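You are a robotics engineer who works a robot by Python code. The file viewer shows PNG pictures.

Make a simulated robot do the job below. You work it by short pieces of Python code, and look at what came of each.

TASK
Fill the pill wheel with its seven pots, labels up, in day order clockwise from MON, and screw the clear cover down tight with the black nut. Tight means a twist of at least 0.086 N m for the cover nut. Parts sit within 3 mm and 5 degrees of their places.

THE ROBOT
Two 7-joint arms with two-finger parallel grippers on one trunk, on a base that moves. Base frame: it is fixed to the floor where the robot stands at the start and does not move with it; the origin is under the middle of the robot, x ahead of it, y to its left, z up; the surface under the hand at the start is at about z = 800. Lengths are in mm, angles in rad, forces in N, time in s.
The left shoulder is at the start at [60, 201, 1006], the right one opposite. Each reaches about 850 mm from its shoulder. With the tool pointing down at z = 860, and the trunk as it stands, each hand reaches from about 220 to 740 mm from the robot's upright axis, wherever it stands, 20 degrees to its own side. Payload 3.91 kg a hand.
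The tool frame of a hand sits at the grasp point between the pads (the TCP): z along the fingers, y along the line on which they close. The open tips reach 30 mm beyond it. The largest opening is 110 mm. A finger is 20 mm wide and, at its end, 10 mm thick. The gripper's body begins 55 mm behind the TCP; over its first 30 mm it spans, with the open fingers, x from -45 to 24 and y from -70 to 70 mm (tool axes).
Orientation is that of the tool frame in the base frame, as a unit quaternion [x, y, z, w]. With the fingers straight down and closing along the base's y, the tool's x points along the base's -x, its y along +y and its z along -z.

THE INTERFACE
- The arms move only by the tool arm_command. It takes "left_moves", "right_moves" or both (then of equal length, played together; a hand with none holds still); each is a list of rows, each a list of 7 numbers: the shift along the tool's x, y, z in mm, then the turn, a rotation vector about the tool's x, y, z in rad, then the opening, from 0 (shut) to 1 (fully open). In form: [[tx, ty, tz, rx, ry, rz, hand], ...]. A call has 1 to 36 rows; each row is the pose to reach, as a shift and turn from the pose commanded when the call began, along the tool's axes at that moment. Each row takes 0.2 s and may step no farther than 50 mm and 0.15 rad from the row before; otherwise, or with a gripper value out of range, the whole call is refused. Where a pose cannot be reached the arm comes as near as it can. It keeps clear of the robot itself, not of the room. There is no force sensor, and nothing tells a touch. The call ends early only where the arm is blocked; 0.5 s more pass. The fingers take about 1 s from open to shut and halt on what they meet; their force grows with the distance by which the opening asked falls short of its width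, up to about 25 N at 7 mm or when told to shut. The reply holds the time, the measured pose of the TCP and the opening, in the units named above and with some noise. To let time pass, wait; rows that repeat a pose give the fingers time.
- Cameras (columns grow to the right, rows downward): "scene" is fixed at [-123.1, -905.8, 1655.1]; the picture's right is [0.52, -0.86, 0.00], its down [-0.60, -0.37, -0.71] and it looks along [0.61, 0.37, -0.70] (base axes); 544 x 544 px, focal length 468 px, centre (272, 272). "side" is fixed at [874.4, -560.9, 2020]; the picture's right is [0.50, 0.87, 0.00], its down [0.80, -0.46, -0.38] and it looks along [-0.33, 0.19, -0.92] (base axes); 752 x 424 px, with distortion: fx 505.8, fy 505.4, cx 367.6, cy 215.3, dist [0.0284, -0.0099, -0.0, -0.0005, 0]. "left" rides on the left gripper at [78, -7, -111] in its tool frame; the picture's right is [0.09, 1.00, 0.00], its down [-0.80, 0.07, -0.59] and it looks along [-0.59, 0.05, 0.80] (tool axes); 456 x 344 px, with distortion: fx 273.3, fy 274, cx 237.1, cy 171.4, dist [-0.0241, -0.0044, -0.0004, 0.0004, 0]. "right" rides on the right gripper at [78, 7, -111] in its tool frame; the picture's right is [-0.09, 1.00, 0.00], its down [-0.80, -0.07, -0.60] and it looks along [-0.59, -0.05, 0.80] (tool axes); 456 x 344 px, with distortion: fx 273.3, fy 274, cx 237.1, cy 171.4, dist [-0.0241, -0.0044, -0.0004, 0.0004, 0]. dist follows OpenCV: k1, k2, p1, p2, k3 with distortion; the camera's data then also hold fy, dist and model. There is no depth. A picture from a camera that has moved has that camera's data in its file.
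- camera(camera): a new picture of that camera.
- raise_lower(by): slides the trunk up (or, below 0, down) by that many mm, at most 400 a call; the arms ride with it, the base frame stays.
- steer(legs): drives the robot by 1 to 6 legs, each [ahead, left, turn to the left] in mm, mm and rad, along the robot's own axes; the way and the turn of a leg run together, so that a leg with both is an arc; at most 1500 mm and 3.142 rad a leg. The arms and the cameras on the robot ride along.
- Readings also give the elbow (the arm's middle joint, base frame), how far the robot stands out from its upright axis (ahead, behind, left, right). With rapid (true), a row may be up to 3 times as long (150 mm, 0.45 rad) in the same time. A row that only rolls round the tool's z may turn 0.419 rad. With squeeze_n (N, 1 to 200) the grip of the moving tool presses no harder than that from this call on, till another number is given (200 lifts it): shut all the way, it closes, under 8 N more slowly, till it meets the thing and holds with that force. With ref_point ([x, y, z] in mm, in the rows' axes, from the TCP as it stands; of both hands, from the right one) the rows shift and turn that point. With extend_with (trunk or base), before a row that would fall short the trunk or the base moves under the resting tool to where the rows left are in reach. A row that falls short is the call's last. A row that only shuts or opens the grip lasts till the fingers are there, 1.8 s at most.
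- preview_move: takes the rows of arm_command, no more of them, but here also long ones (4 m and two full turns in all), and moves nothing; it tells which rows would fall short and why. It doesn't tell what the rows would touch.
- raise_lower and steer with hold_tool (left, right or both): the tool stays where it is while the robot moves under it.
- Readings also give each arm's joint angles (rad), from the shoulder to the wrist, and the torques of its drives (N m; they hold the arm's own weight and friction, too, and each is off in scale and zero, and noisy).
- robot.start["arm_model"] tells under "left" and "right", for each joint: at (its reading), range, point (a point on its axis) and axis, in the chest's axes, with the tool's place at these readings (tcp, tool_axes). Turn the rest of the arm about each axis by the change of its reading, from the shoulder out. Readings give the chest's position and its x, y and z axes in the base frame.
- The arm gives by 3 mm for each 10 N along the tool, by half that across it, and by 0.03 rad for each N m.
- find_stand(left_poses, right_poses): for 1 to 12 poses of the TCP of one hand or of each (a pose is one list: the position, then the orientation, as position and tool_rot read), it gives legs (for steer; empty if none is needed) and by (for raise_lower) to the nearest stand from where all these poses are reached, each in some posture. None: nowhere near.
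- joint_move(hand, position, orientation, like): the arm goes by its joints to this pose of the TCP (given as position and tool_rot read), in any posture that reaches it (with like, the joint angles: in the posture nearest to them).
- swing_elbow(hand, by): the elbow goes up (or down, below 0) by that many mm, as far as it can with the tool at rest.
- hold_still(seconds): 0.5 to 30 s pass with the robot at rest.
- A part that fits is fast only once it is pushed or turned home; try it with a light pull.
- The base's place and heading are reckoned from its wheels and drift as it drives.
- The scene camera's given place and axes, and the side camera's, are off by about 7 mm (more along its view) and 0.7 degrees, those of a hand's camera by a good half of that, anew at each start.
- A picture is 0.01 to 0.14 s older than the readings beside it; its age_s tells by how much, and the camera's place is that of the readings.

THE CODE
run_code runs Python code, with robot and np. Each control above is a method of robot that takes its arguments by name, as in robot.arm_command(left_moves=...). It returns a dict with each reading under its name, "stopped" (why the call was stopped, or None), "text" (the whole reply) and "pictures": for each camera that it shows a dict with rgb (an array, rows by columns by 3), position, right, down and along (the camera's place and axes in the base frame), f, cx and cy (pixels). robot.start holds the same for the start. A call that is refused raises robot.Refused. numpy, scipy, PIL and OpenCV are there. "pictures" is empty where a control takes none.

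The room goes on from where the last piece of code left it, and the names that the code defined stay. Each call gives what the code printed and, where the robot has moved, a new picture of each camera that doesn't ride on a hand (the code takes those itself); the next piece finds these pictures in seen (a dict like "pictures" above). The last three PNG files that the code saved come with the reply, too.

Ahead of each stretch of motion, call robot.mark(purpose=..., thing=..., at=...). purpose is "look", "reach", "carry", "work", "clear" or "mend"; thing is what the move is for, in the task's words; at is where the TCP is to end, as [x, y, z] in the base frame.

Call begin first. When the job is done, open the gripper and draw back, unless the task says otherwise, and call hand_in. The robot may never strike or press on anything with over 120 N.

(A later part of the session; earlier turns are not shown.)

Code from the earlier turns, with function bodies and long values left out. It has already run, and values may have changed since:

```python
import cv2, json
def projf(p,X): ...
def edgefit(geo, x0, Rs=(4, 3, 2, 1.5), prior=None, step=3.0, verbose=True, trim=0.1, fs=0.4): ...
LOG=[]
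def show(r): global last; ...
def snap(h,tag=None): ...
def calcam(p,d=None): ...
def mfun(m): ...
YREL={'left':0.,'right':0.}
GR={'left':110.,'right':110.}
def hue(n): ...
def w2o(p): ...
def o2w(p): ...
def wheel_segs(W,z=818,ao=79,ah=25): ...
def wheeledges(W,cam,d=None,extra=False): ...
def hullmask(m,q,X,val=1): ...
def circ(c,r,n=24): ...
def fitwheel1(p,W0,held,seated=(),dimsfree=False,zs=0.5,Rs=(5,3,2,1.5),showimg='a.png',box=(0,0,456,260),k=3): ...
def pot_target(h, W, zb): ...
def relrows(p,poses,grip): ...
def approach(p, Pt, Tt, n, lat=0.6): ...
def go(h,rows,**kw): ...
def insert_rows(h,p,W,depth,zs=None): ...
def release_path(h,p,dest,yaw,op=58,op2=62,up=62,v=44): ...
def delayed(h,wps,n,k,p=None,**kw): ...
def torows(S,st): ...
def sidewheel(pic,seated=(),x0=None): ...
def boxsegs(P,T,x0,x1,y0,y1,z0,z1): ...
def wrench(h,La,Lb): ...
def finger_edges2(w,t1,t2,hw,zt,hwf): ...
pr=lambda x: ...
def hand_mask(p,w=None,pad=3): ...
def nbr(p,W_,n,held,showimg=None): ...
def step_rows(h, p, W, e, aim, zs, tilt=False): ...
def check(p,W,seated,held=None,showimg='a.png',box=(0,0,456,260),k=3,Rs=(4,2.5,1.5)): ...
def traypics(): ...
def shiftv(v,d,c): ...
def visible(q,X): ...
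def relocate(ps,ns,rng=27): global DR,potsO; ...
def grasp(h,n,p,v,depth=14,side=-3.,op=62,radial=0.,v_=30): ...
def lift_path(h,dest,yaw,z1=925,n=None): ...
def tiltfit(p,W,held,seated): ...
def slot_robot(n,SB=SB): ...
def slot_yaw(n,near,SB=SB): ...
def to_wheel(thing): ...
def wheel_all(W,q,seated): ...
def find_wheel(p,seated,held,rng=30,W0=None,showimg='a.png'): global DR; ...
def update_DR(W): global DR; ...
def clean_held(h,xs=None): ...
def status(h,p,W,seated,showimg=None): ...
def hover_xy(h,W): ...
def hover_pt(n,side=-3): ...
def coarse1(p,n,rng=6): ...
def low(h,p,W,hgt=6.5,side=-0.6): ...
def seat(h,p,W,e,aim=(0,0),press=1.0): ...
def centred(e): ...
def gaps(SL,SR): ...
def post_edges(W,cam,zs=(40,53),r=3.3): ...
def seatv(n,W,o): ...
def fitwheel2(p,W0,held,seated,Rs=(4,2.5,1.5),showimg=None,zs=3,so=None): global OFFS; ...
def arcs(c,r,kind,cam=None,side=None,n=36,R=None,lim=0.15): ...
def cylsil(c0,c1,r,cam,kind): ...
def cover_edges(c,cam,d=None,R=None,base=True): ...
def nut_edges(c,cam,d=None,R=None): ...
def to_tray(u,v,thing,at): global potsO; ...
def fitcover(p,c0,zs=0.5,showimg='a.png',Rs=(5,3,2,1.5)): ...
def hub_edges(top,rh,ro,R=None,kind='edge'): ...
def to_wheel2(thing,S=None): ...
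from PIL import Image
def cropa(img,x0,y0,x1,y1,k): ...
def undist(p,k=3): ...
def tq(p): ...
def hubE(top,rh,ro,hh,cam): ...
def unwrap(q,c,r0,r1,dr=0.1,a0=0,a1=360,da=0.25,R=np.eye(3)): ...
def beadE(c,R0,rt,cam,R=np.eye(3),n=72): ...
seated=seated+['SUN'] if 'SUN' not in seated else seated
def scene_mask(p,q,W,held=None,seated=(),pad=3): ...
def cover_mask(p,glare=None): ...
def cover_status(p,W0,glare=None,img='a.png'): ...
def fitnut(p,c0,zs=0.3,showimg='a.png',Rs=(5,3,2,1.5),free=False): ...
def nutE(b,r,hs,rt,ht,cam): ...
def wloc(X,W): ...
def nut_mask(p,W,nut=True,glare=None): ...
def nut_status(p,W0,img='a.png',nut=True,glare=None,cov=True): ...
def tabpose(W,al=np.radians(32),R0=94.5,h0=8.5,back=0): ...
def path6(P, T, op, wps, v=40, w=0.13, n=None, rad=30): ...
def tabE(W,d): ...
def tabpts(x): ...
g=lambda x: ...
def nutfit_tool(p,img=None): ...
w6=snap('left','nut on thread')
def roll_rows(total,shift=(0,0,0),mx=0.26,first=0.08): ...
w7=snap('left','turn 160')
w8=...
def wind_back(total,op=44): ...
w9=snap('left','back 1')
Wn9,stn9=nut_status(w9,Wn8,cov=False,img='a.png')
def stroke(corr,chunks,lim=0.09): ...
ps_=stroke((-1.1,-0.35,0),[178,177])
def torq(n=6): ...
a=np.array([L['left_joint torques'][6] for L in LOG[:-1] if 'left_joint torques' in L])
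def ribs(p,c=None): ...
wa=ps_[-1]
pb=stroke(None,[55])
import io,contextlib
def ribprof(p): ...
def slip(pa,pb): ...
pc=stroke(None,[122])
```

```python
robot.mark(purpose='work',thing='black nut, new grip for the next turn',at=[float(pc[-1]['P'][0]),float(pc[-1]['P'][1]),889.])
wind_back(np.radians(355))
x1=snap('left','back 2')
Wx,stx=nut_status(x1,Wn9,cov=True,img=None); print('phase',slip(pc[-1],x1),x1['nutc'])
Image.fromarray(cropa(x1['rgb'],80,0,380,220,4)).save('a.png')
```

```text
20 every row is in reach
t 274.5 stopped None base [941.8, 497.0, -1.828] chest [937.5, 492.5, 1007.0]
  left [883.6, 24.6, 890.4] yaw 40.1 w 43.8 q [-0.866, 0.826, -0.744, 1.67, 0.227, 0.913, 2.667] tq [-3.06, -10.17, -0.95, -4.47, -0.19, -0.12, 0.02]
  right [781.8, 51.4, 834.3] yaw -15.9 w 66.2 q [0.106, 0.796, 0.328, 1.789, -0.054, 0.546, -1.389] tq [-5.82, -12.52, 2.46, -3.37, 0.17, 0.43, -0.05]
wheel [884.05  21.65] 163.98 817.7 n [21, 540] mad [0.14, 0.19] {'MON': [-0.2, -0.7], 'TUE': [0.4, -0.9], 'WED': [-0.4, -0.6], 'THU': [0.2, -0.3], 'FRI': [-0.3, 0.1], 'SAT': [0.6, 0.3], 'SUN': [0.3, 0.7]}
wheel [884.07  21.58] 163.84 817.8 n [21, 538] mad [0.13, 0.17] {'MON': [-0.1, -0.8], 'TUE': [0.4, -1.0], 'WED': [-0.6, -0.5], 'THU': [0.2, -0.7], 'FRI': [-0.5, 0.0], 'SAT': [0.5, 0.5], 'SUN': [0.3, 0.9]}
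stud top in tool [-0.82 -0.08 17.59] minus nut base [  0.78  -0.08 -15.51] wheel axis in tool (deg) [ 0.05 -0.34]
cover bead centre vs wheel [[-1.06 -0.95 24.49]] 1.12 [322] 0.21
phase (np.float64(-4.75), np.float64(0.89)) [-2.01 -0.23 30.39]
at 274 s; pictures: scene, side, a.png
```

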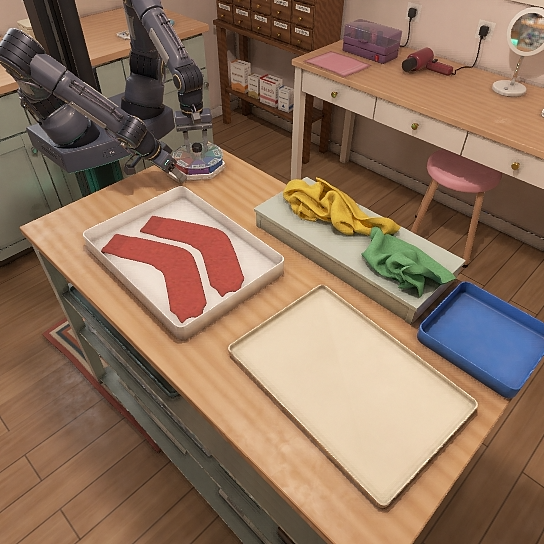

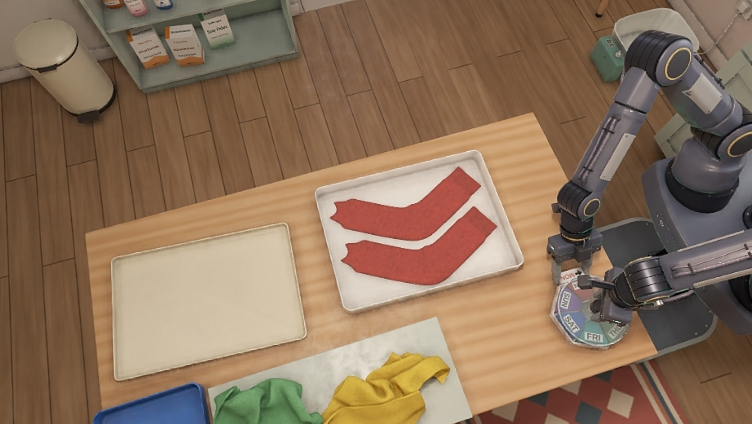

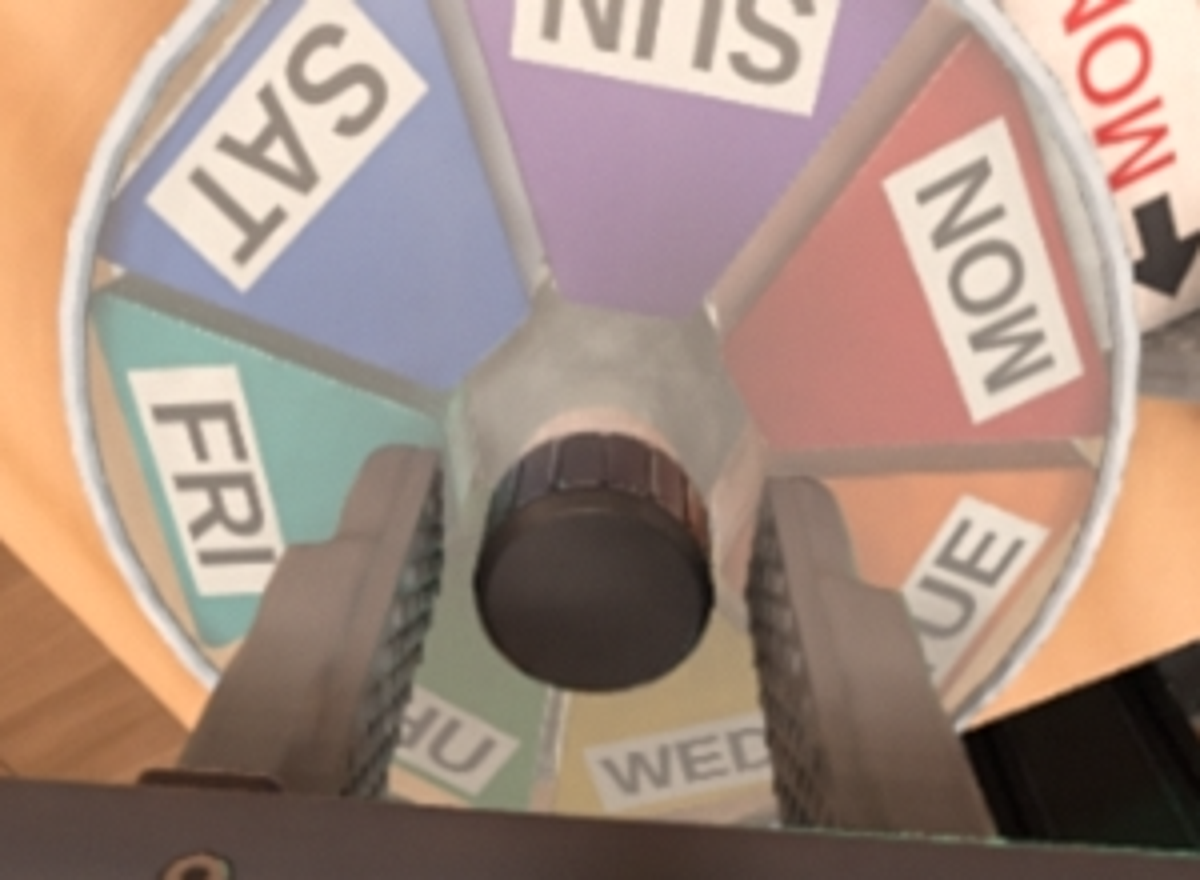

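```python
def stroke2(corr,chunks,ref,sq=12):
    out=[]
    for i,a in enumerate(chunks):
        if i==0 and corr is not None:
            c=[float(v) for v in corr]; op=GR['left']/110
            rows=[[*c,0,0,0,op*0.86],[*c,0,0,0,0]]+roll_rows(np.radians(a),(c[0],c[1],c[2]+0.3),mx=0.3,first=0.08)
        else: rows=roll_rows(np.radians(a),(0,0,0.3*a/120),mx=0.3,first=0.08)
        pv=robot.preview_move(left_moves=rows)['text']
        if 'every row is in reach' not in pv: print(pv[:300]); break
        r=go('left',rows,squeeze_n=sq); t7=r['left_joint torques'][6]-0.013
        p=snap('left','stroke'); out.append(p); s=slip(ref,p)
        print('  >> wrist torque',round(t7,3),'yaw',round(np.degrees(YREL['left'])),'slip',s)
        if r['stopped'] or t7<-0.2 or abs(s[0])>1.2: break
    return out
robot.mark(purpose='work',thing='black nut, screwed clockwise',at=[float(x1['P'][0]),float(x1['P'][1]),889.])
pd_=stroke2((-0.8,-0.1,0),[119,118,118],x1)
for p in pd_: nut_status(p,Wx,cov=False,img=None); print(p['nutc'])
Image.fromarray(np.vstack([p['ribim'] for p in [x1]+pd_])).save('a.png')
```

```text
t 278.5 stopped None base [941.7, 497.0, -1.828] chest [937.3, 492.1, 1007.0]
  left [884.8, 23.6, 891.3] yaw -79.8 w 30.9 q [-0.52, 0.693, -0.227, 1.679, -0.237, 0.904, 0.937] tq [-3.96, -11.39, 1.29, -3.13, 0.1, 0.49, -0.03]
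  right [782.3, 53.3, 835.2] yaw -15.7 w 66.2 q [0.106, 0.796, 0.328, 1.789, -0.056, 0.55, -1.391] tq [-7.58, -13.49, 3.07, -5.1, 0.3, -0.65, 0.13]
  >> wrist torque -0.043 yaw 26 slip (np.float64(-0.25), np.float64(0.93))
t 280.9 stopped None base [941.8, 497.0, -1.828] chest [937.7, 492.4, 1007.0]
  left [885.3, 24.3, 889.6] yaw 162.5 w 30.9 q [-0.185, 0.698, 0.244, 1.677, -0.579, 1.004, -0.857] tq [-2.79, -12.38, 2.41, -4.77, -0.62, 0.12, -0.03]
  right [782.9, 53.2, 833.9] yaw -15.5 w 65.8 q [0.106, 0.799, 0.33, 1.785, -0.056, 0.552, -1.393] tq [-6.15, -14.15, 2.33, -5.14, 0.23, -0.61, 0.16]
  >> wrist torque -0.043 yaw -92 slip (np.float64(-0.25), np.float64(0.93))
t 283.2 stopped None base [941.8, 497.0, -1.828] chest [937.9, 492.1, 1007.3]
  left [885.5, 22.6, 889.0] yaw 44.8 w 30.9 q [0.101, 0.796, 0.667, 1.674, -0.867, 1.161, -2.717] tq [-3.95, -12.5, 5.01, -4.91, -0.34, -0.34, 0.05]
  right [782.6, 52.7, 833.8] yaw -16.1 w 65.8 q [0.106, 0.798, 0.328, 1.787, -0.054, 0.546, -1.389] tq [-7.14, -13.24, 3.03, -3.76, 0.28, 0.09, -0.07]
  >> wrist torque 0.037 yaw -210 slip (np.float64(-0.5), np.float64(0.96))
wheel [884.87  22.44] 163.88 817.3 n [17, 500] mad [0.53, 0.22] {'MON': [-0.2, -0.7], 'TUE': [0.4, -1.0], 'WED': [-0.4, -0.6], 'THU': [0.2, -0.3], 'FRI': [-0.3, 0.1], 'SAT': [0.7, 0.3], 'SUN': [0.3, 0.6]}
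wheel [885.04  22.62] 163.88 817.4 n [20, 502] mad [0.1, 0.17] {'MON': [0.0, -0.5], 'TUE': [0.3, -1.5], 'WED': [-0.7, -0.4], 'THU': [-0.0, -0.5], 'FRI': [-0.4, 0.0], 'SAT': [0.4, 0.2], 'SUN': [0.5, 1.0]}
stud top in tool [ 0.64 -0.1  17.08] minus nut base [  2.24  -0.1  -16.02] wheel axis in tool (deg) [-0.21 -0.24]
[-0.5  -0.07 30.54]
wheel [885.27  22.3 ] 164.28 817.7 n [0, 431] mad [0.2] {'MON': [-0.2, -0.7], 'TUE': [0.5, -0.9], 'WED': [-0.4, -0.6], 'THU': [0.2, -0.3], 'FRI': [-0.3, 0.1], 'SAT': [0.7, 0.3], 'SUN': [0.3, 0.6]}
wheel [885.33  22.24] 164.32 817.9 n [0, 430] mad [0.17] {'MON': [-0.2, -0.7], 'TUE': [0.5, -1.0], 'WED': [-0.4, -0.5], 'THU': [0.3, -0.4], 'FRI': [-0.4, 0.1], 'SAT': [0.5, 0.2], 'SUN': [0.4, 0.8]}
stud top in tool [ 0.14  0.02 17.04] minus nut base [  1.74   0.02 -16.06] wheel axis in tool (deg) [-0.  0.]
[-0.78 -0.06 31.12]
wheel [885.06  21.15] 164.04 817.4 n [15, 544] mad [0.28, 0.2] {'MON': [-0.2, -0.7], 'TUE': [0.4, -0.9], 'WED': [-0.4, -0.6], 'THU': [0.2, -0.3], 'FRI': [-0.3, 0.1], 'SAT': [0.6, 0.3], 'SUN': [0.3, 0.7]}
wheel [885.06  21.16] 163.97 817.6 n [15, 544] mad [0.26, 0.17] {'MON': [-0.1, -0.7], 'TUE': [0.3, -1.0], 'WED': [-0.6, -0.6], 'THU': [0.2, -0.4], 'FRI': [-0.4, -0.1], 'SAT': [0.6, 0.4], 'SUN': [0.4, 1.0]}
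stud top in tool [ 0.5   0.16 16.58] minus nut base [  2.1    0.16 -16.52] wheel axis in tool (deg) [-0.12 -0.08]
[-0.61 -0.   30.74]
at 283 s; pictures: scene, side, a.png
```

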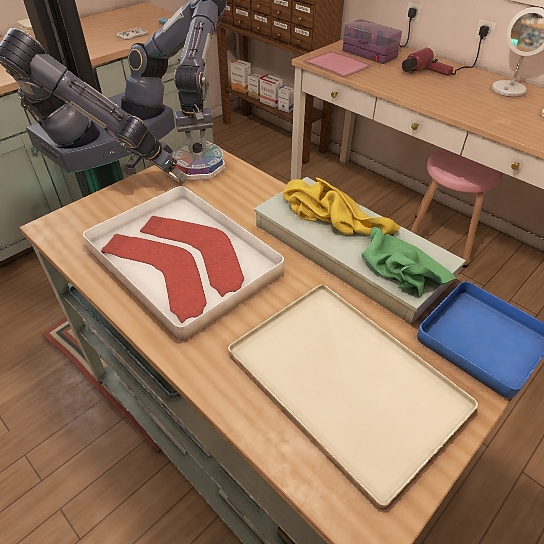

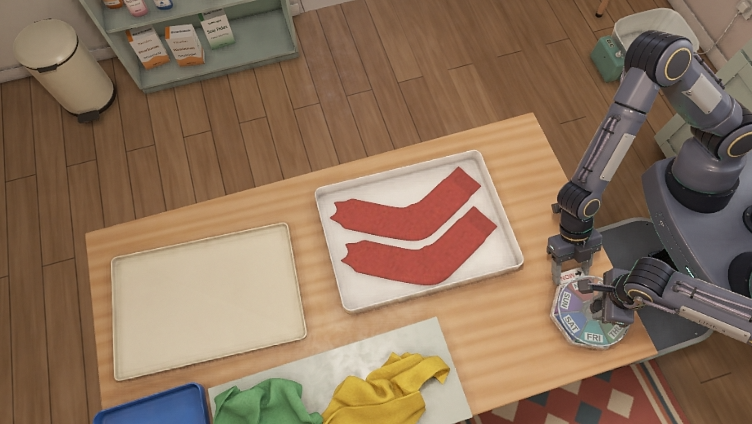

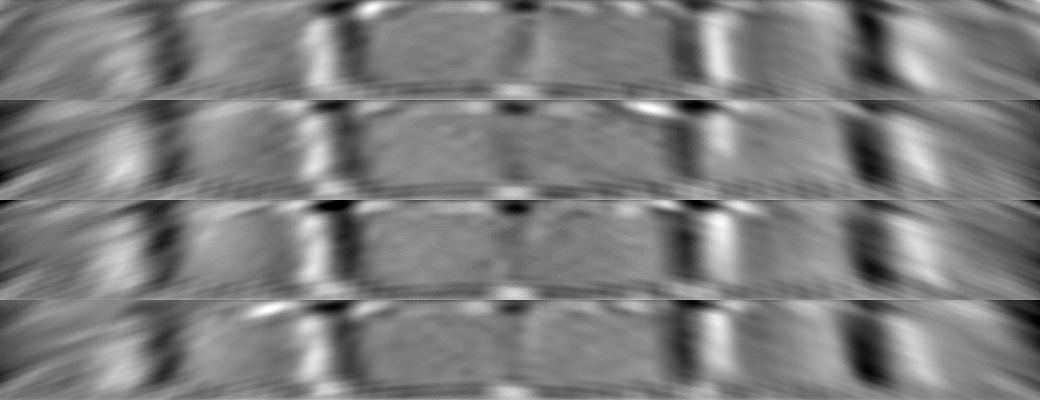

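```python
robot.mark(purpose='work',thing='black nut, new grip for the next turn',at=[float(pd_[-1]['P'][0]),float(pd_[-1]['P'][1]),888.])
wind_back(np.radians(355))
x2=snap('left','back 3')
Wx,stx=nut_status(x2,Wx,cov=True,img=None); print('phase',slip(pd_[-1],x2),x2['nutc'])
Image.fromarray(cropa(x2['rgb'],80,0,380,220,4)).save('a.png')
```

```text
20 every row is in reach
t 287.9 stopped None base [941.8, 497.0, -1.828] chest [937.5, 492.3, 1006.6]
  left [886.2, 23.1, 889.0] yaw 39.8 w 44.1 q [-0.85, 0.815, -0.721, 1.674, 0.206, 0.908, 2.676] tq [-2.71, -10.45, -0.56, -5.11, -0.2, -0.02, -0.02]
  right [782.6, 52.8, 833.9] yaw -16.2 w 65.9 q [0.103, 0.796, 0.326, 1.787, -0.054, 0.548, -1.386] tq [-6.2, -13.56, 2.68, -3.26, 0.18, -0.02, -0.08]
wheel [886.53  21.61] 163.91 817.7 n [14, 542] mad [0.16, 0.2] {'MON': [-0.2, -0.7], 'TUE': [0.4, -0.9], 'WED': [-0.4, -0.6], 'THU': [0.2, -0.3], 'FRI': [-0.3, 0.1], 'SAT': [0.6, 0.3], 'SUN': [0.3, 0.7]}
wheel [886.53  21.51] 163.77 817.8 n [20, 546] mad [0.11, 0.18] {'MON': [-0.1, -0.7], 'TUE': [0.4, -0.9], 'WED': [-0.6, -0.5], 'THU': [0.2, -0.7], 'FRI': [-0.5, 0.1], 'SAT': [0.5, 0.5], 'SUN': [0.3, 0.9]}
stud top in tool [ 0.09 -0.28 16.28] minus nut base [  1.69  -0.28 -16.82] wheel axis in tool (deg) [-0.01 -0.2 ]
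cover bead centre vs wheel [[-1.05 -0.89 24.36]] 1.17 [311] 0.21
phase (np.float64(-5.375), np.float64(0.86)) [-1.09 -0.33 30.36]
at 288 s; pictures: scene, side, a.png
```

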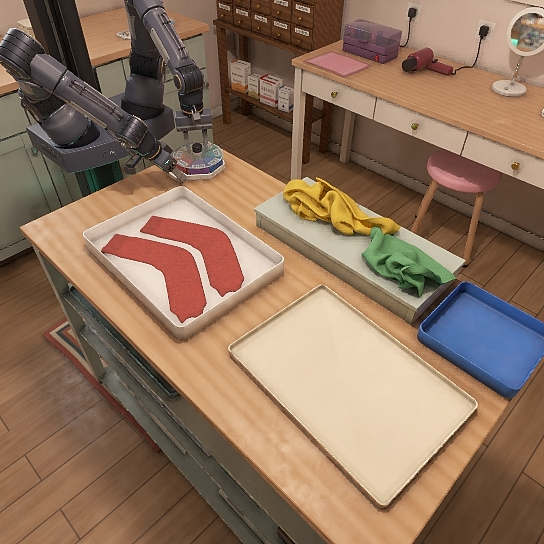

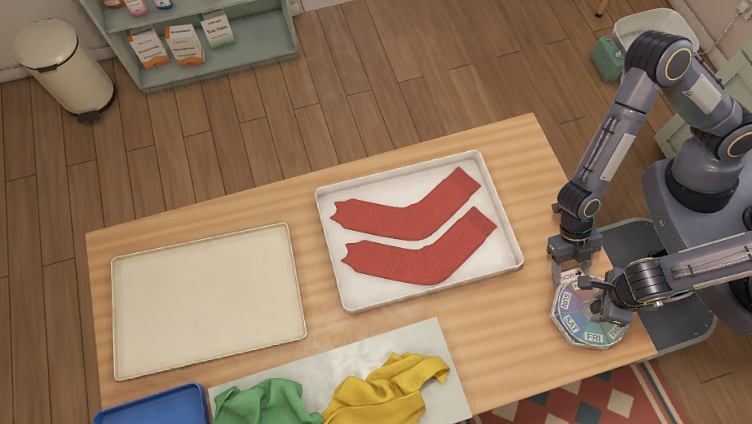

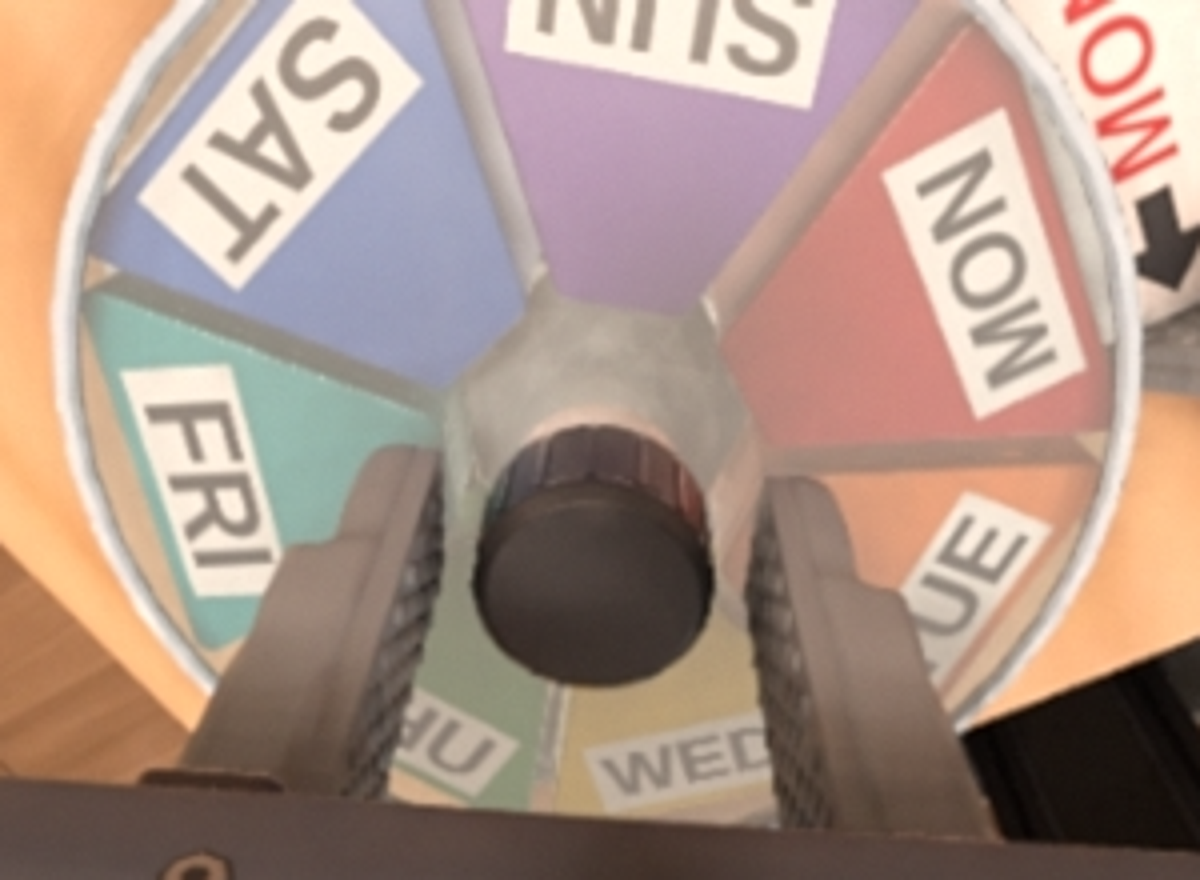

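```python
robot.mark(purpose='work',thing='black nut, screwed clockwise until tight',at=[float(x2['P'][0]),float(x2['P'][1]),888.])
pe=stroke2((0,-0.25,0),[80,80,80,58,57],x2)
for p in pe: nut_status(p,Wx,cov=False,img=None); print(p['nutc'])
Image.fromarray(np.vstack([p['ribim'] for p in [x2]+pe])).save('a.png')
```

```text
t 291.3 stopped None base [941.7, 497.0, -1.828] chest [937.5, 492.2, 1006.6]
  left [884.6, 23.0, 889.9] yaw -40.0 w 31.1 q [-0.625, 0.719, -0.379, 1.674, -0.113, 0.897, 1.532] tq [-3.57, -10.53, 1.5, -4.44, 0.06, 0.23, -0.19]
  right [781.9, 54.1, 834.0] yaw -16.1 w 65.9 q [0.103, 0.794, 0.326, 1.789, -0.054, 0.548, -1.386] tq [-6.54, -13.63, 3.25, -4.95, 0.33, -0.53, -0.19]
  >> wrist torque -0.203 yaw 65 slip (np.float64(-2.375), np.float64(0.97))
wheel [886.43  22.62] 163.69 818.1 n [0, 500] mad [0.22] {'MON': [-0.1, -0.7], 'TUE': [0.4, -0.9], 'WED': [-0.4, -0.6], 'THU': [0.2, -0.3], 'FRI': [-0.3, 0.1], 'SAT': [0.7, 0.3], 'SUN': [0.3, 0.7]}
wheel [886.53  22.54] 163.67 817.8 n [0, 503] mad [0.15] {'MON': [0.1, -0.6], 'TUE': [0.6, -1.1], 'WED': [-0.3, -0.6], 'THU': [0.4, -0.4], 'FRI': [-0.6, 0.0], 'SAT': [0.6, 0.3], 'SUN': [0.5, 1.0]}
stud top in tool [ 0.59 -0.17 16.68] minus nut base [  2.19  -0.17 -16.42] wheel axis in tool (deg) [-0.16 -0.02]
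[-0.43 -0.03 30.79]
at 291 s; pictures: scene, side, a.png
```

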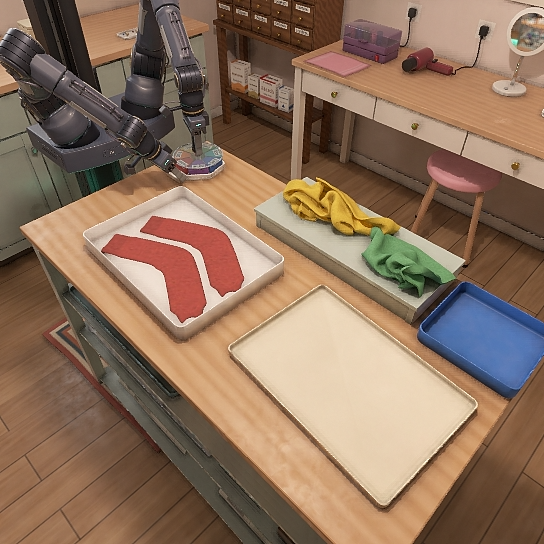

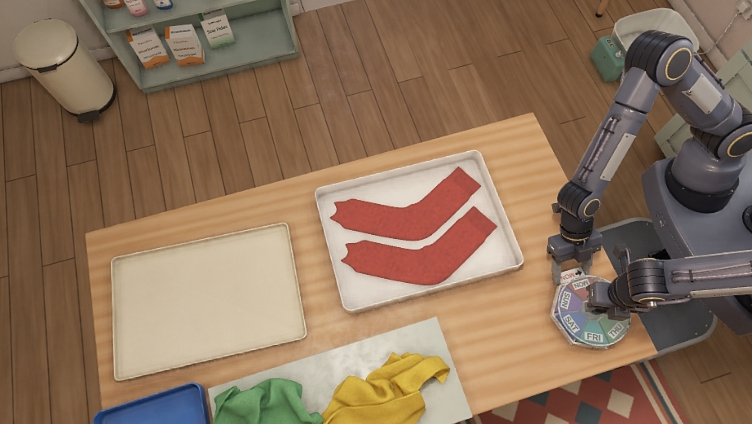

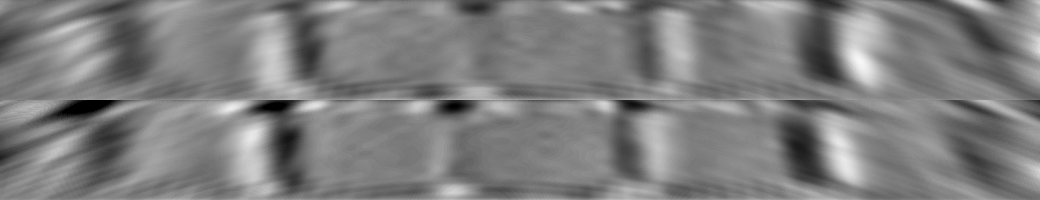

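```python
v=torq(4)
pf=snap('left','tight hold'); print(slip(pe[-1],pf),slip(x2,pf))
```

```text
[1.532, 1.532, 1.532, 1.532] [-0.1  -0.05 -0.06 -0.04] mean [ -3.97 -10.72   1.25  -4.5    0.12   0.13  -0.06] sd [0.19 0.21 0.15 0.34 0.08 0.1  0.02]
(np.float64(-0.25), np.float64(0.98)) (np.float64(-2.75), np.float64(0.96))
at 293 s; pictures: scene, side
```

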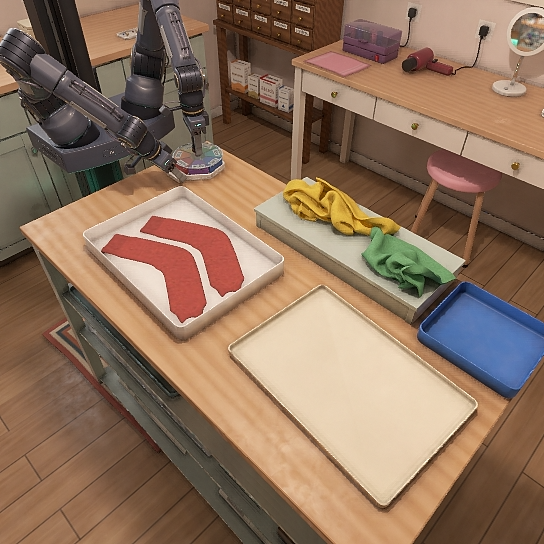

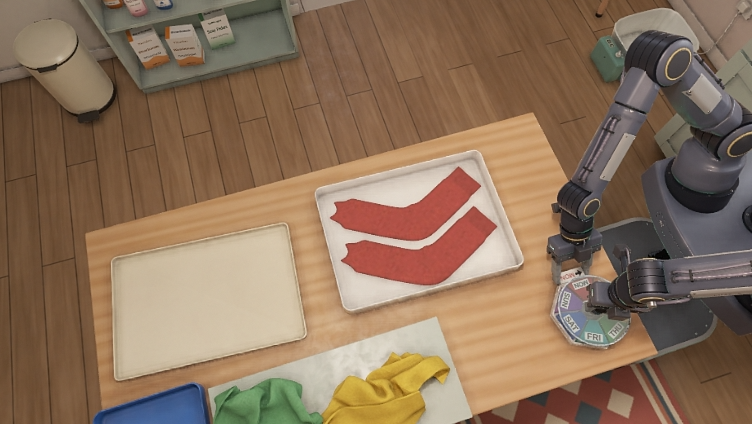

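```python
r=go('left',[[0,0,0,0,0,float(np.radians(a)),0] for a in (2,5,8,10)],squeeze_n=18)
pg=snap('left','snug'); print('wrist torque',r['left_joint torques'][6]-0.013,'slip',slip(pf,pg))
Wg,stg=nut_status(pg,Wx,cov=True,img='b.png'); print(pg['nutc'])
Image.fromarray(np.vstack([p['ribim'] for p in [x2,pe[-1],pf,pg]])).save('a.png')
```

```text
t 294.4 stopped None base [941.7, 497.0, -1.828] chest [937.4, 492.3, 1006.6]
  left [884.4, 23.0, 890.0] yaw -49.2 w 31.1 q [-0.599, 0.714, -0.34, 1.672, -0.147, 0.901, 1.398] tq [-3.03, -11.49, 1.76, -3.95, -0.36, 0.16, -0.41]
  right [781.8, 54.4, 834.0] yaw -16.1 w 65.9 q [0.103, 0.794, 0.326, 1.791, -0.054, 0.548, -1.386] tq [-7.23, -13.72, 3.64, -5.78, 0.36, -0.75, -0.2]
wrist torque -0.423 slip (np.float64(-4.875), np.float64(0.95))
wheel [884.23  22.79] 163.77 818.2 n [0, 481] mad [0.2] {'MON': [-0.2, -0.7], 'TUE': [0.5, -1.0], 'WED': [-0.4, -0.6], 'THU': [0.2, -0.3], 'FRI': [-0.3, 0.1], 'SAT': [0.7, 0.3], 'SUN': [0.3, 0.7]}
wheel [884.3   22.72] 163.76 817.9 n [0, 487] mad [0.13] {'MON': [0.0, -0.7], 'TUE': [0.6, -1.1], 'WED': [-0.4, -0.6], 'THU': [0.3, -0.4], 'FRI': [-0.6, 0.0], 'SAT': [0.6, 0.4], 'SUN': [0.4, 1.0]}
stud top in tool [ 0.74 -0.15 16.63] minus nut base [  2.34  -0.15 -16.47] wheel axis in tool (deg) [-0.19 -0.05]
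cover bead centre vs wheel [[-0.12 -0.03 23.97]] 1.68 [262] 0.46
[-0.25  0.16 30.8 ]
at 294 s; pictures: scene, side, b.png, a.png
```

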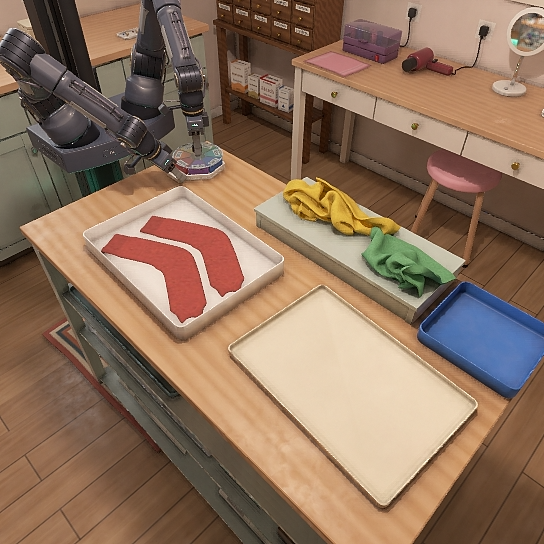

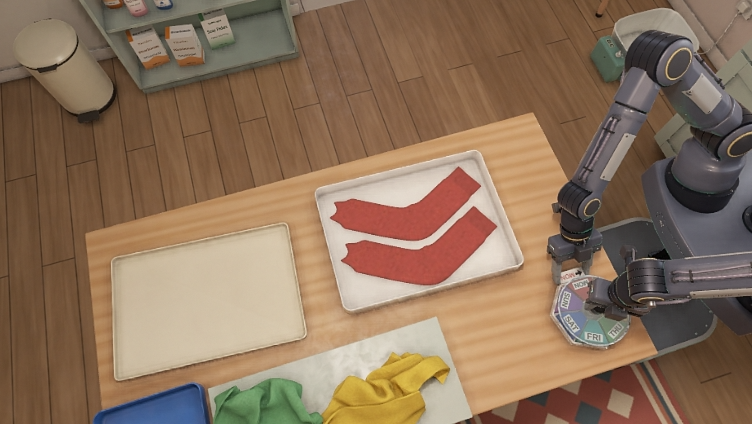

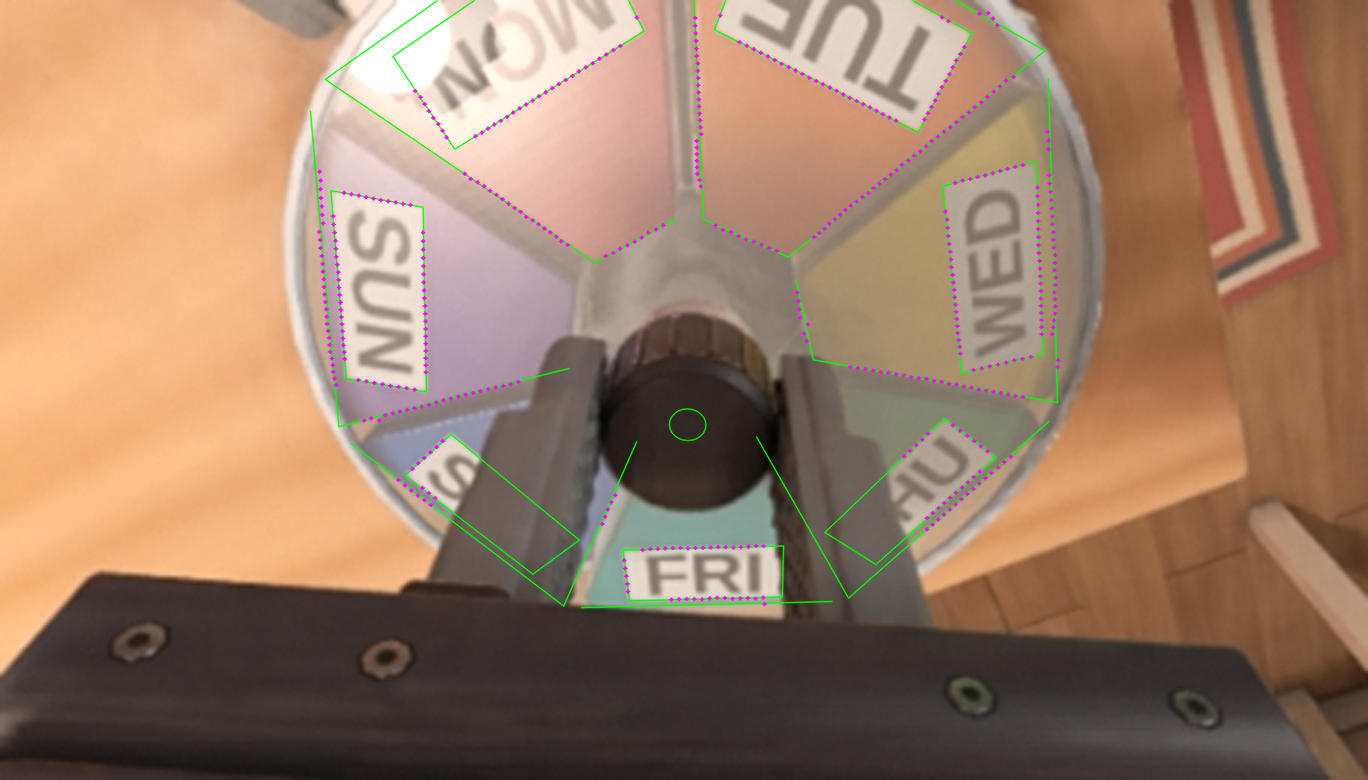

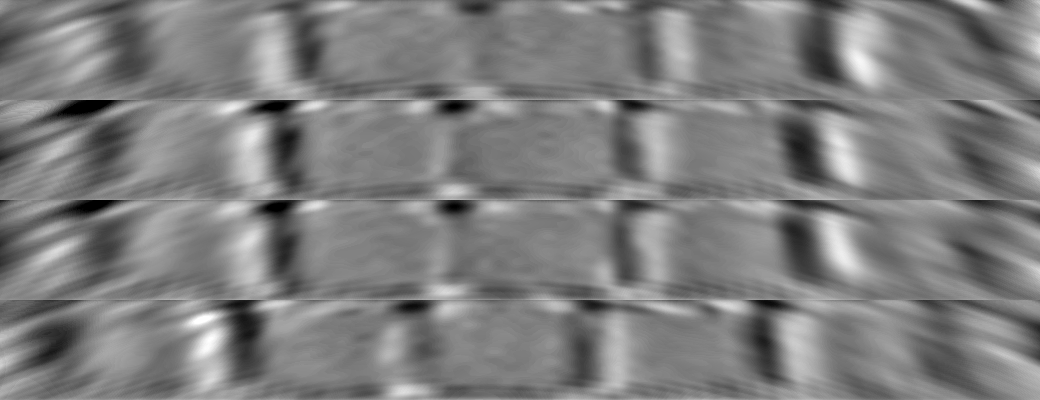

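```python
pr_=snap('right','before release')
PL,TL=pg['P'],pg['T']; PR,TR=pr_['P'],pr_['T']
endL=PL+TL@[38,0,0]; endL[2]=1010
endR=PR+TR@[0,0,-135]+[0,0,10]
rowsL=path6(PL,TL,52,[(PL+[0,0,55],TL,60),(endL,TL,70)],v=34,rad=35); n=len(rowsL)
rowsR=path6(PR,TR,88,[(PR+TR@[0,0,-50],TR,88),(endR,TR,88)],v=34,n=n)
rowsL=[[0,0,0,0,0,0,52/110]]+rowsL; rowsR=[[0,0,0,0,0,0,88/110]]+rowsR
print(np.round(rowsL,1)); print(np.round(rowsR,1))
pv=robot.preview_move(left_moves=rowsL,right_moves=rowsR)['text']; print(pv[:200])
if 'every row is in reach' in pv:
    robot.mark(purpose='clear',thing='black nut and pill wheel',at=[float(v) for v in endL])
    show(robot.arm_command(left_moves=rowsL,right_moves=rowsR))
    f1=snap('left','final'); f2=snap('right','final')
    Image.fromarray(cropa(f1['rgb'],90,0,390,220,5)).save('a.png')
    Image.fromarray(cropa(f2['rgb'],90,0,390,220,5)).save('b.png')
```

```text
[[   0.     0.     0.     0.     0.     0.     0.5]
 [  -0.    -0.   -10.8    0.    -0.     0.     0.5]
 [   0.5   -0.   -32.4    0.    -0.     0.     0.5]
 [   7.3   -0.1  -63.9    0.    -0.     0.     0.6]
 [  21.5   -0.1  -93.     0.    -0.     0.     0.6]
 [  32.2   -0.1 -111.7    0.    -0.     0.     0.6]
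 [  37.6   -0.1 -121.1    0.    -0.     0.     0.6]]
[[   0.     0.     0.     0.     0.     0.     0.8]
 [   0.    -0.   -12.    -0.    -0.     0.     0.8]
 [  -0.1    0.   -35.9   -0.    -0.     0.     0.8]
 [  -1.3    0.   -71.8   -0.    -0.     0.     0.8]
 [  -3.3    0.  -107.6   -0.    -0.     0.     0.8]
 [  -4.6    0.  -131.5   -0.    -0.     0.     0.8]
 [  -5.3    0.  -143.5   -0.    -0.     0.     0.8]]
every row is in reach
t 296.6 stopped None base [941.7, 497.0, -1.828] chest [937.4, 492.8, 1006.6]
  left [859.6, 53.6, 1011.2] yaw -50.2 w 70.2 q [-0.756, 0.545, -0.328, 1.545, -0.157, 1.232, 1.48] tq [-2.36, -8.71, 1.21, -5.96, 0.06, -0.01, 0.03]
  right [713.1, 73.3, 957.0] yaw -16.1 w 87.6 q [0.234, 0.483, 0.412, 1.733, 0.019, 0.922, -1.435] tq [-6.17, -11.07, 2.62, -6.74, 0.4, -0.13, 0.01]
at 297 s; pictures: scene, side, a.png, b.png
```

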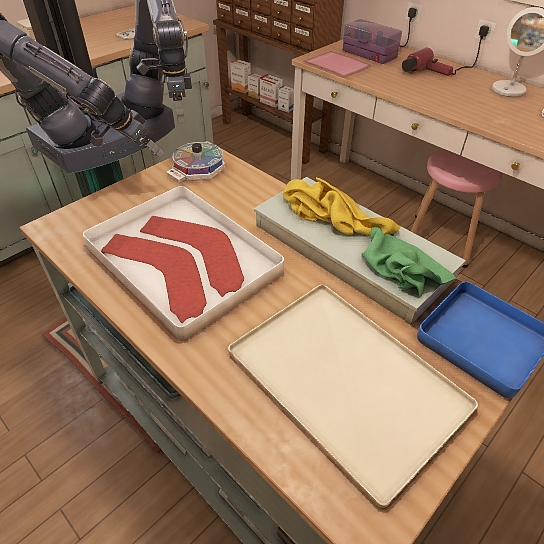

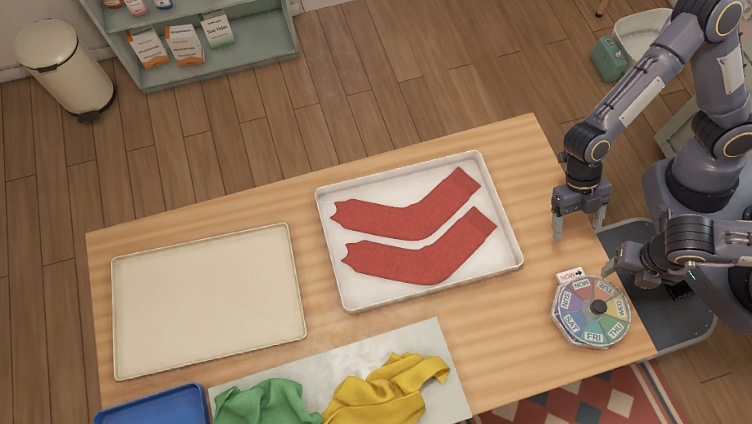

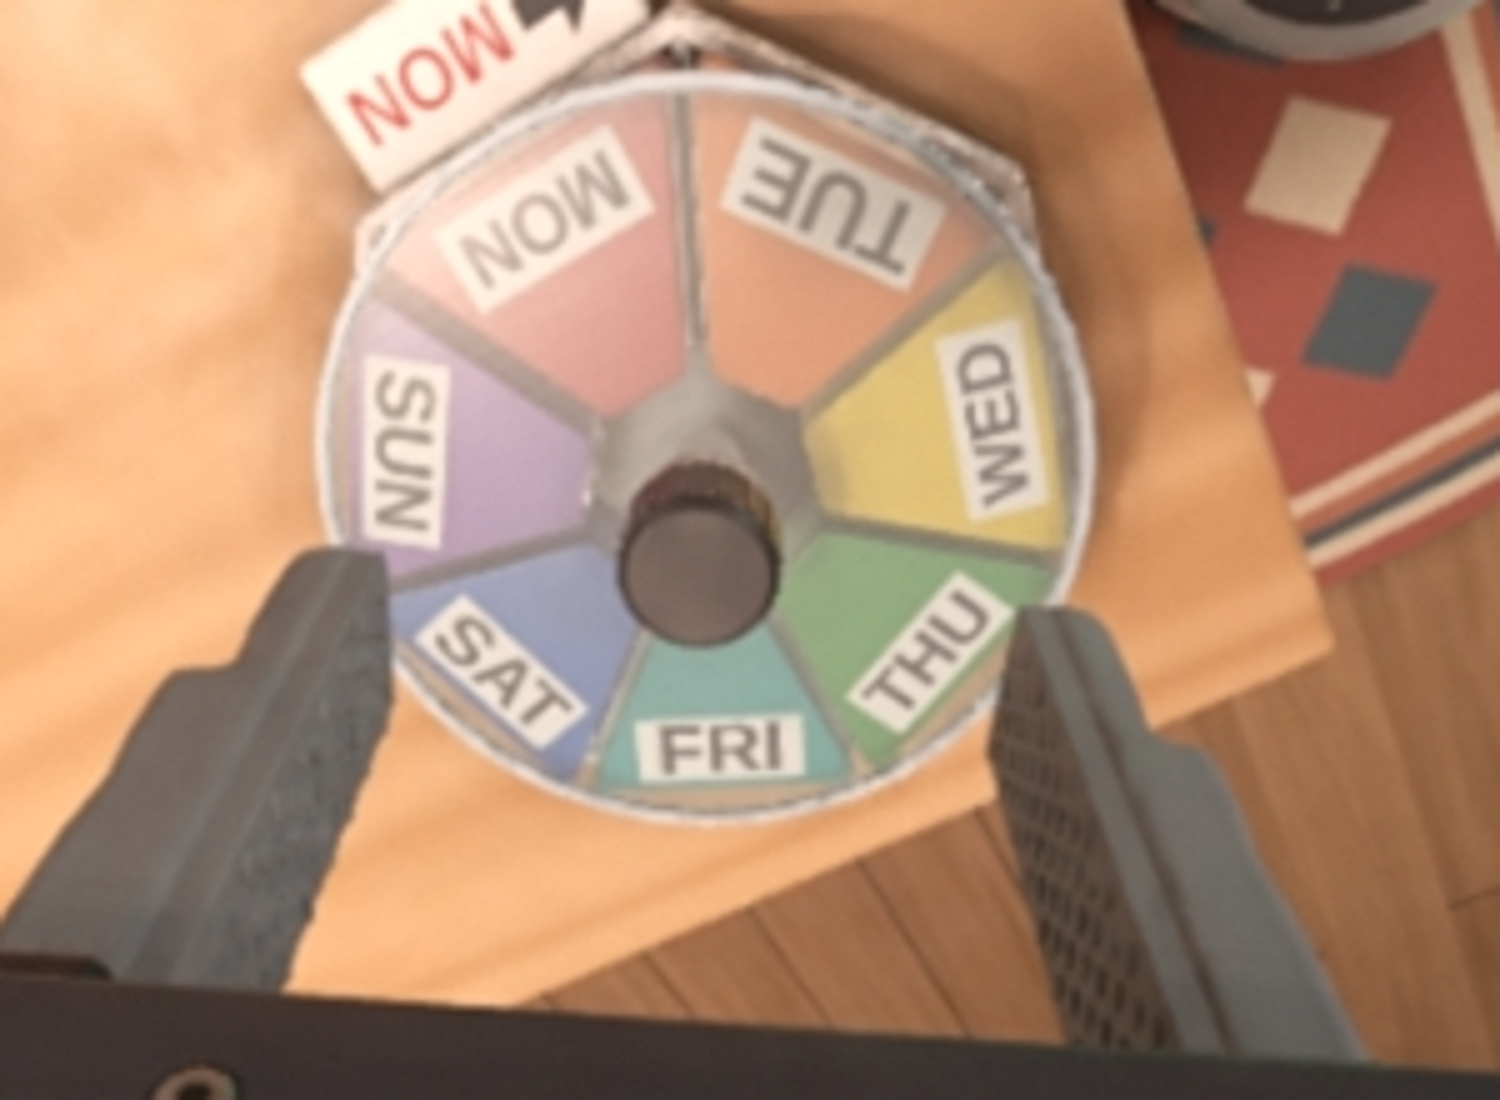

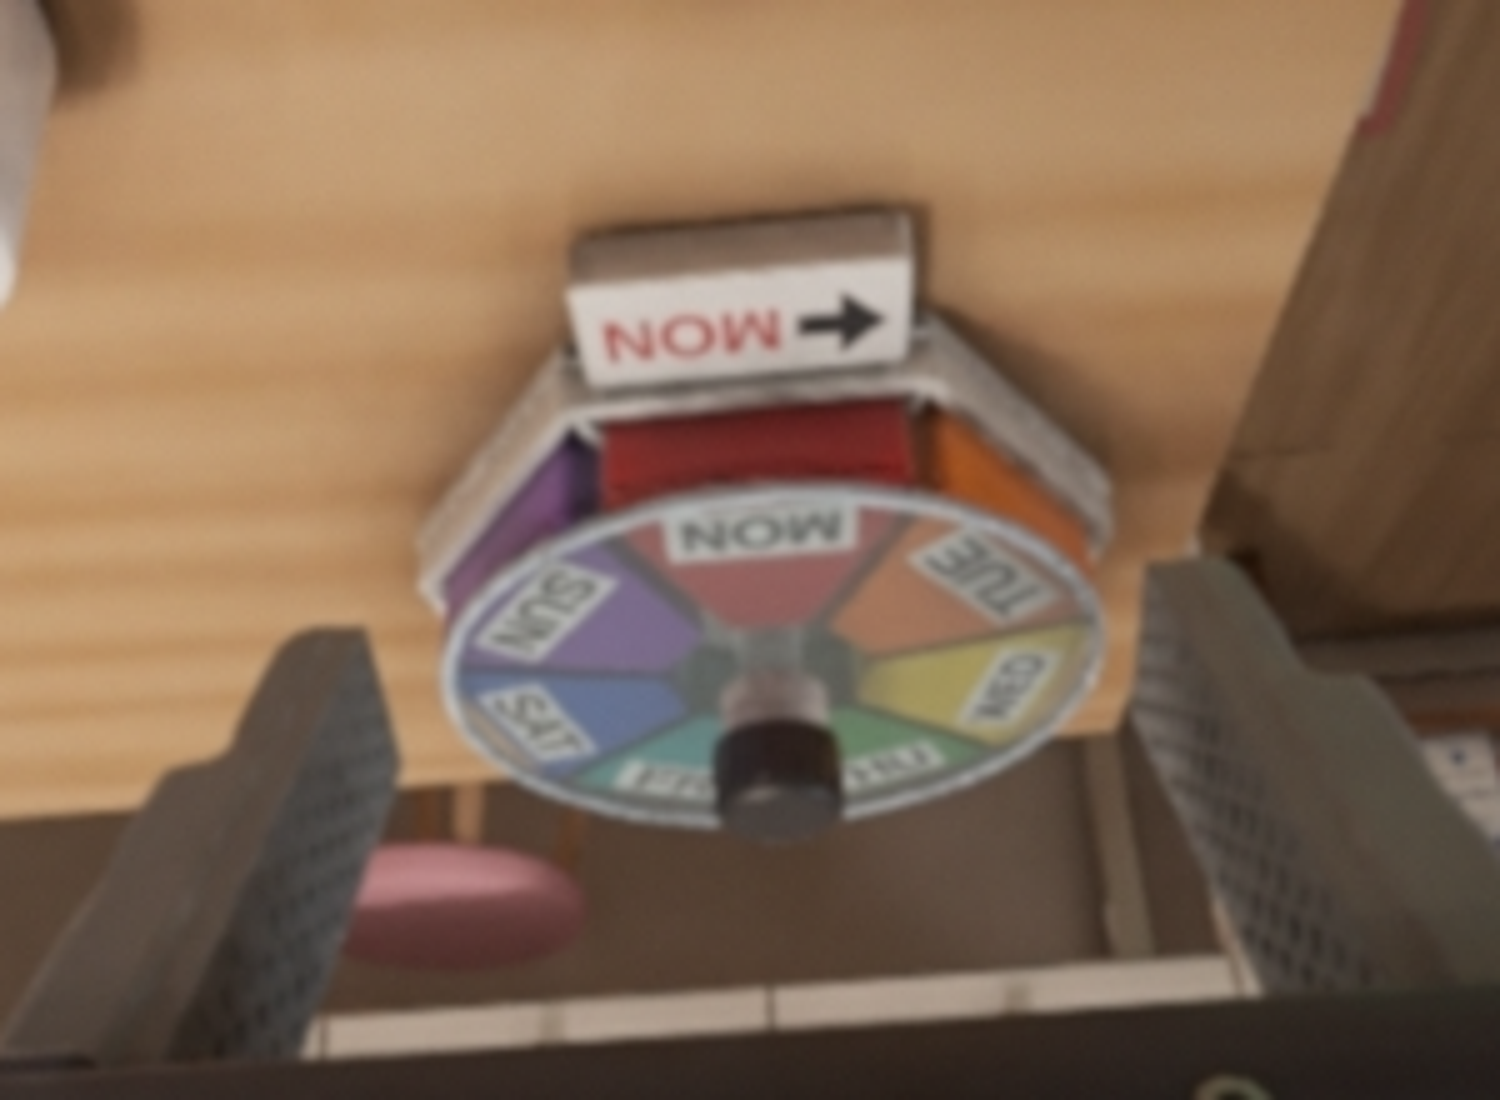

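```python
def final_mask(p,W):
    m,_=nut_mask(p,W,nut=False); q=calcam(p)
    hullmask(m,q,np.vstack([circ([W[0],W[1],W[3]+39],18),circ([W[0],W[1],W[3]+60],18)])); return m
f1['xmask']=final_mask(f1,Wg); Wf=fitwheel2(f1,Wg,None,seated,Rs=(5,3)); f1['xmask']=final_mask(f1,Wf)
Wf=fitwheel2(f1,Wf,None,seated,Rs=(2,1.5),so=1.0)
print({k:(v[:2].round(1).tolist(),round(float(np.degrees(v[2])),1)) for k,v in OFFS.items()})
q=calcam(f1); mf=mfun(hand_mask(f1,pad=3))
x,info=edgefit(lambda x:[(q,beadE(x[:3],82.25,1.7,q['position']),mf)],[Wf[0],Wf[1],Wf[3]+24],Rs=(1.5,1.0),step=2,verbose=False); print('cover vs wheel',wloc(x,Wf))
# nut ribs against the wheel, before and after letting go
def ribs_w(p,W,zb):
    q=calcam(p); a0=np.arctan2(*(calcam(pg)['position'][:2]-Wg[:2])[::-1])-Wg[2]+W[2]
    a=a0+np.radians(np.arange(-60,60,0.125)); z=W[3]+np.linspace(zb+17,zb,100)
    X=np.stack([np.tile(W[0]+16.1*np.cos(a),(100,1)),np.tile(W[1]+16.1*np.sin(a),(100,1)),np.tile(z[:,None],(1,len(a)))],-1)
    uv=projf(q,X.reshape(-1,3)).reshape(100,len(a),2).astype(np.float32); g=cv2.remap(p['rgb'],uv[...,0],uv[...,1],cv2.INTER_CUBIC).astype(float).mean(-1)
    return np.clip(128+(g/cv2.GaussianBlur(g,(0,0),sigmaX=50,sigmaY=2)-1)*500,0,255).astype(np.uint8)
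Image.fromarray(np.vstack([ribs_w(pg,Wg,41.5),ribs_w(f1,Wf,41.5)])).save('a.png')
s0=robot.start['pictures']
Image.fromarray(np.vstack([s0['side']['rgb'],seen['side']['rgb']])).save('b.png')
Image.fromarray(np.hstack([s0['scene']['rgb'],seen['scene']['rgb']])).save('c.png')
```

```text
wheel [884.3   22.02] 163.78 817.4 n [0, 359] mad [0.12] {'MON': [-0.2, -0.7], 'TUE': [0.4, -0.9], 'WED': [-0.4, -0.6], 'THU': [0.2, -0.3], 'FRI': [-0.3, 0.1], 'SAT': [0.7, 0.3], 'SUN': [0.3, 0.6]}
wheel [884.09  22.24] 163.78 818.0 n [0, 361] mad [0.11] {'MON': [-0.3, -0.7], 'TUE': [0.2, -0.9], 'WED': [-0.5, -0.7], 'THU': [-0.0, -0.5], 'FRI': [-0.8, -0.0], 'SAT': [0.2, 0.3], 'SUN': [0.2, 1.0]}
{'MON': ([-0.3, -0.7], -0.2), 'TUE': ([0.2, -0.9], -0.0), 'WED': ([-0.5, -0.7], -0.0), 'THU': ([-0.0, -0.5], 0.2), 'FRI': ([-0.8, -0.0], 0.1), 'SAT': ([0.2, 0.3], 0.2), 'SUN': ([0.2, 1.0], 0.0)}
cover vs wheel [[-1.11  0.38 23.64]]
at 297 s; pictures: a.png, b.png, c.png
```

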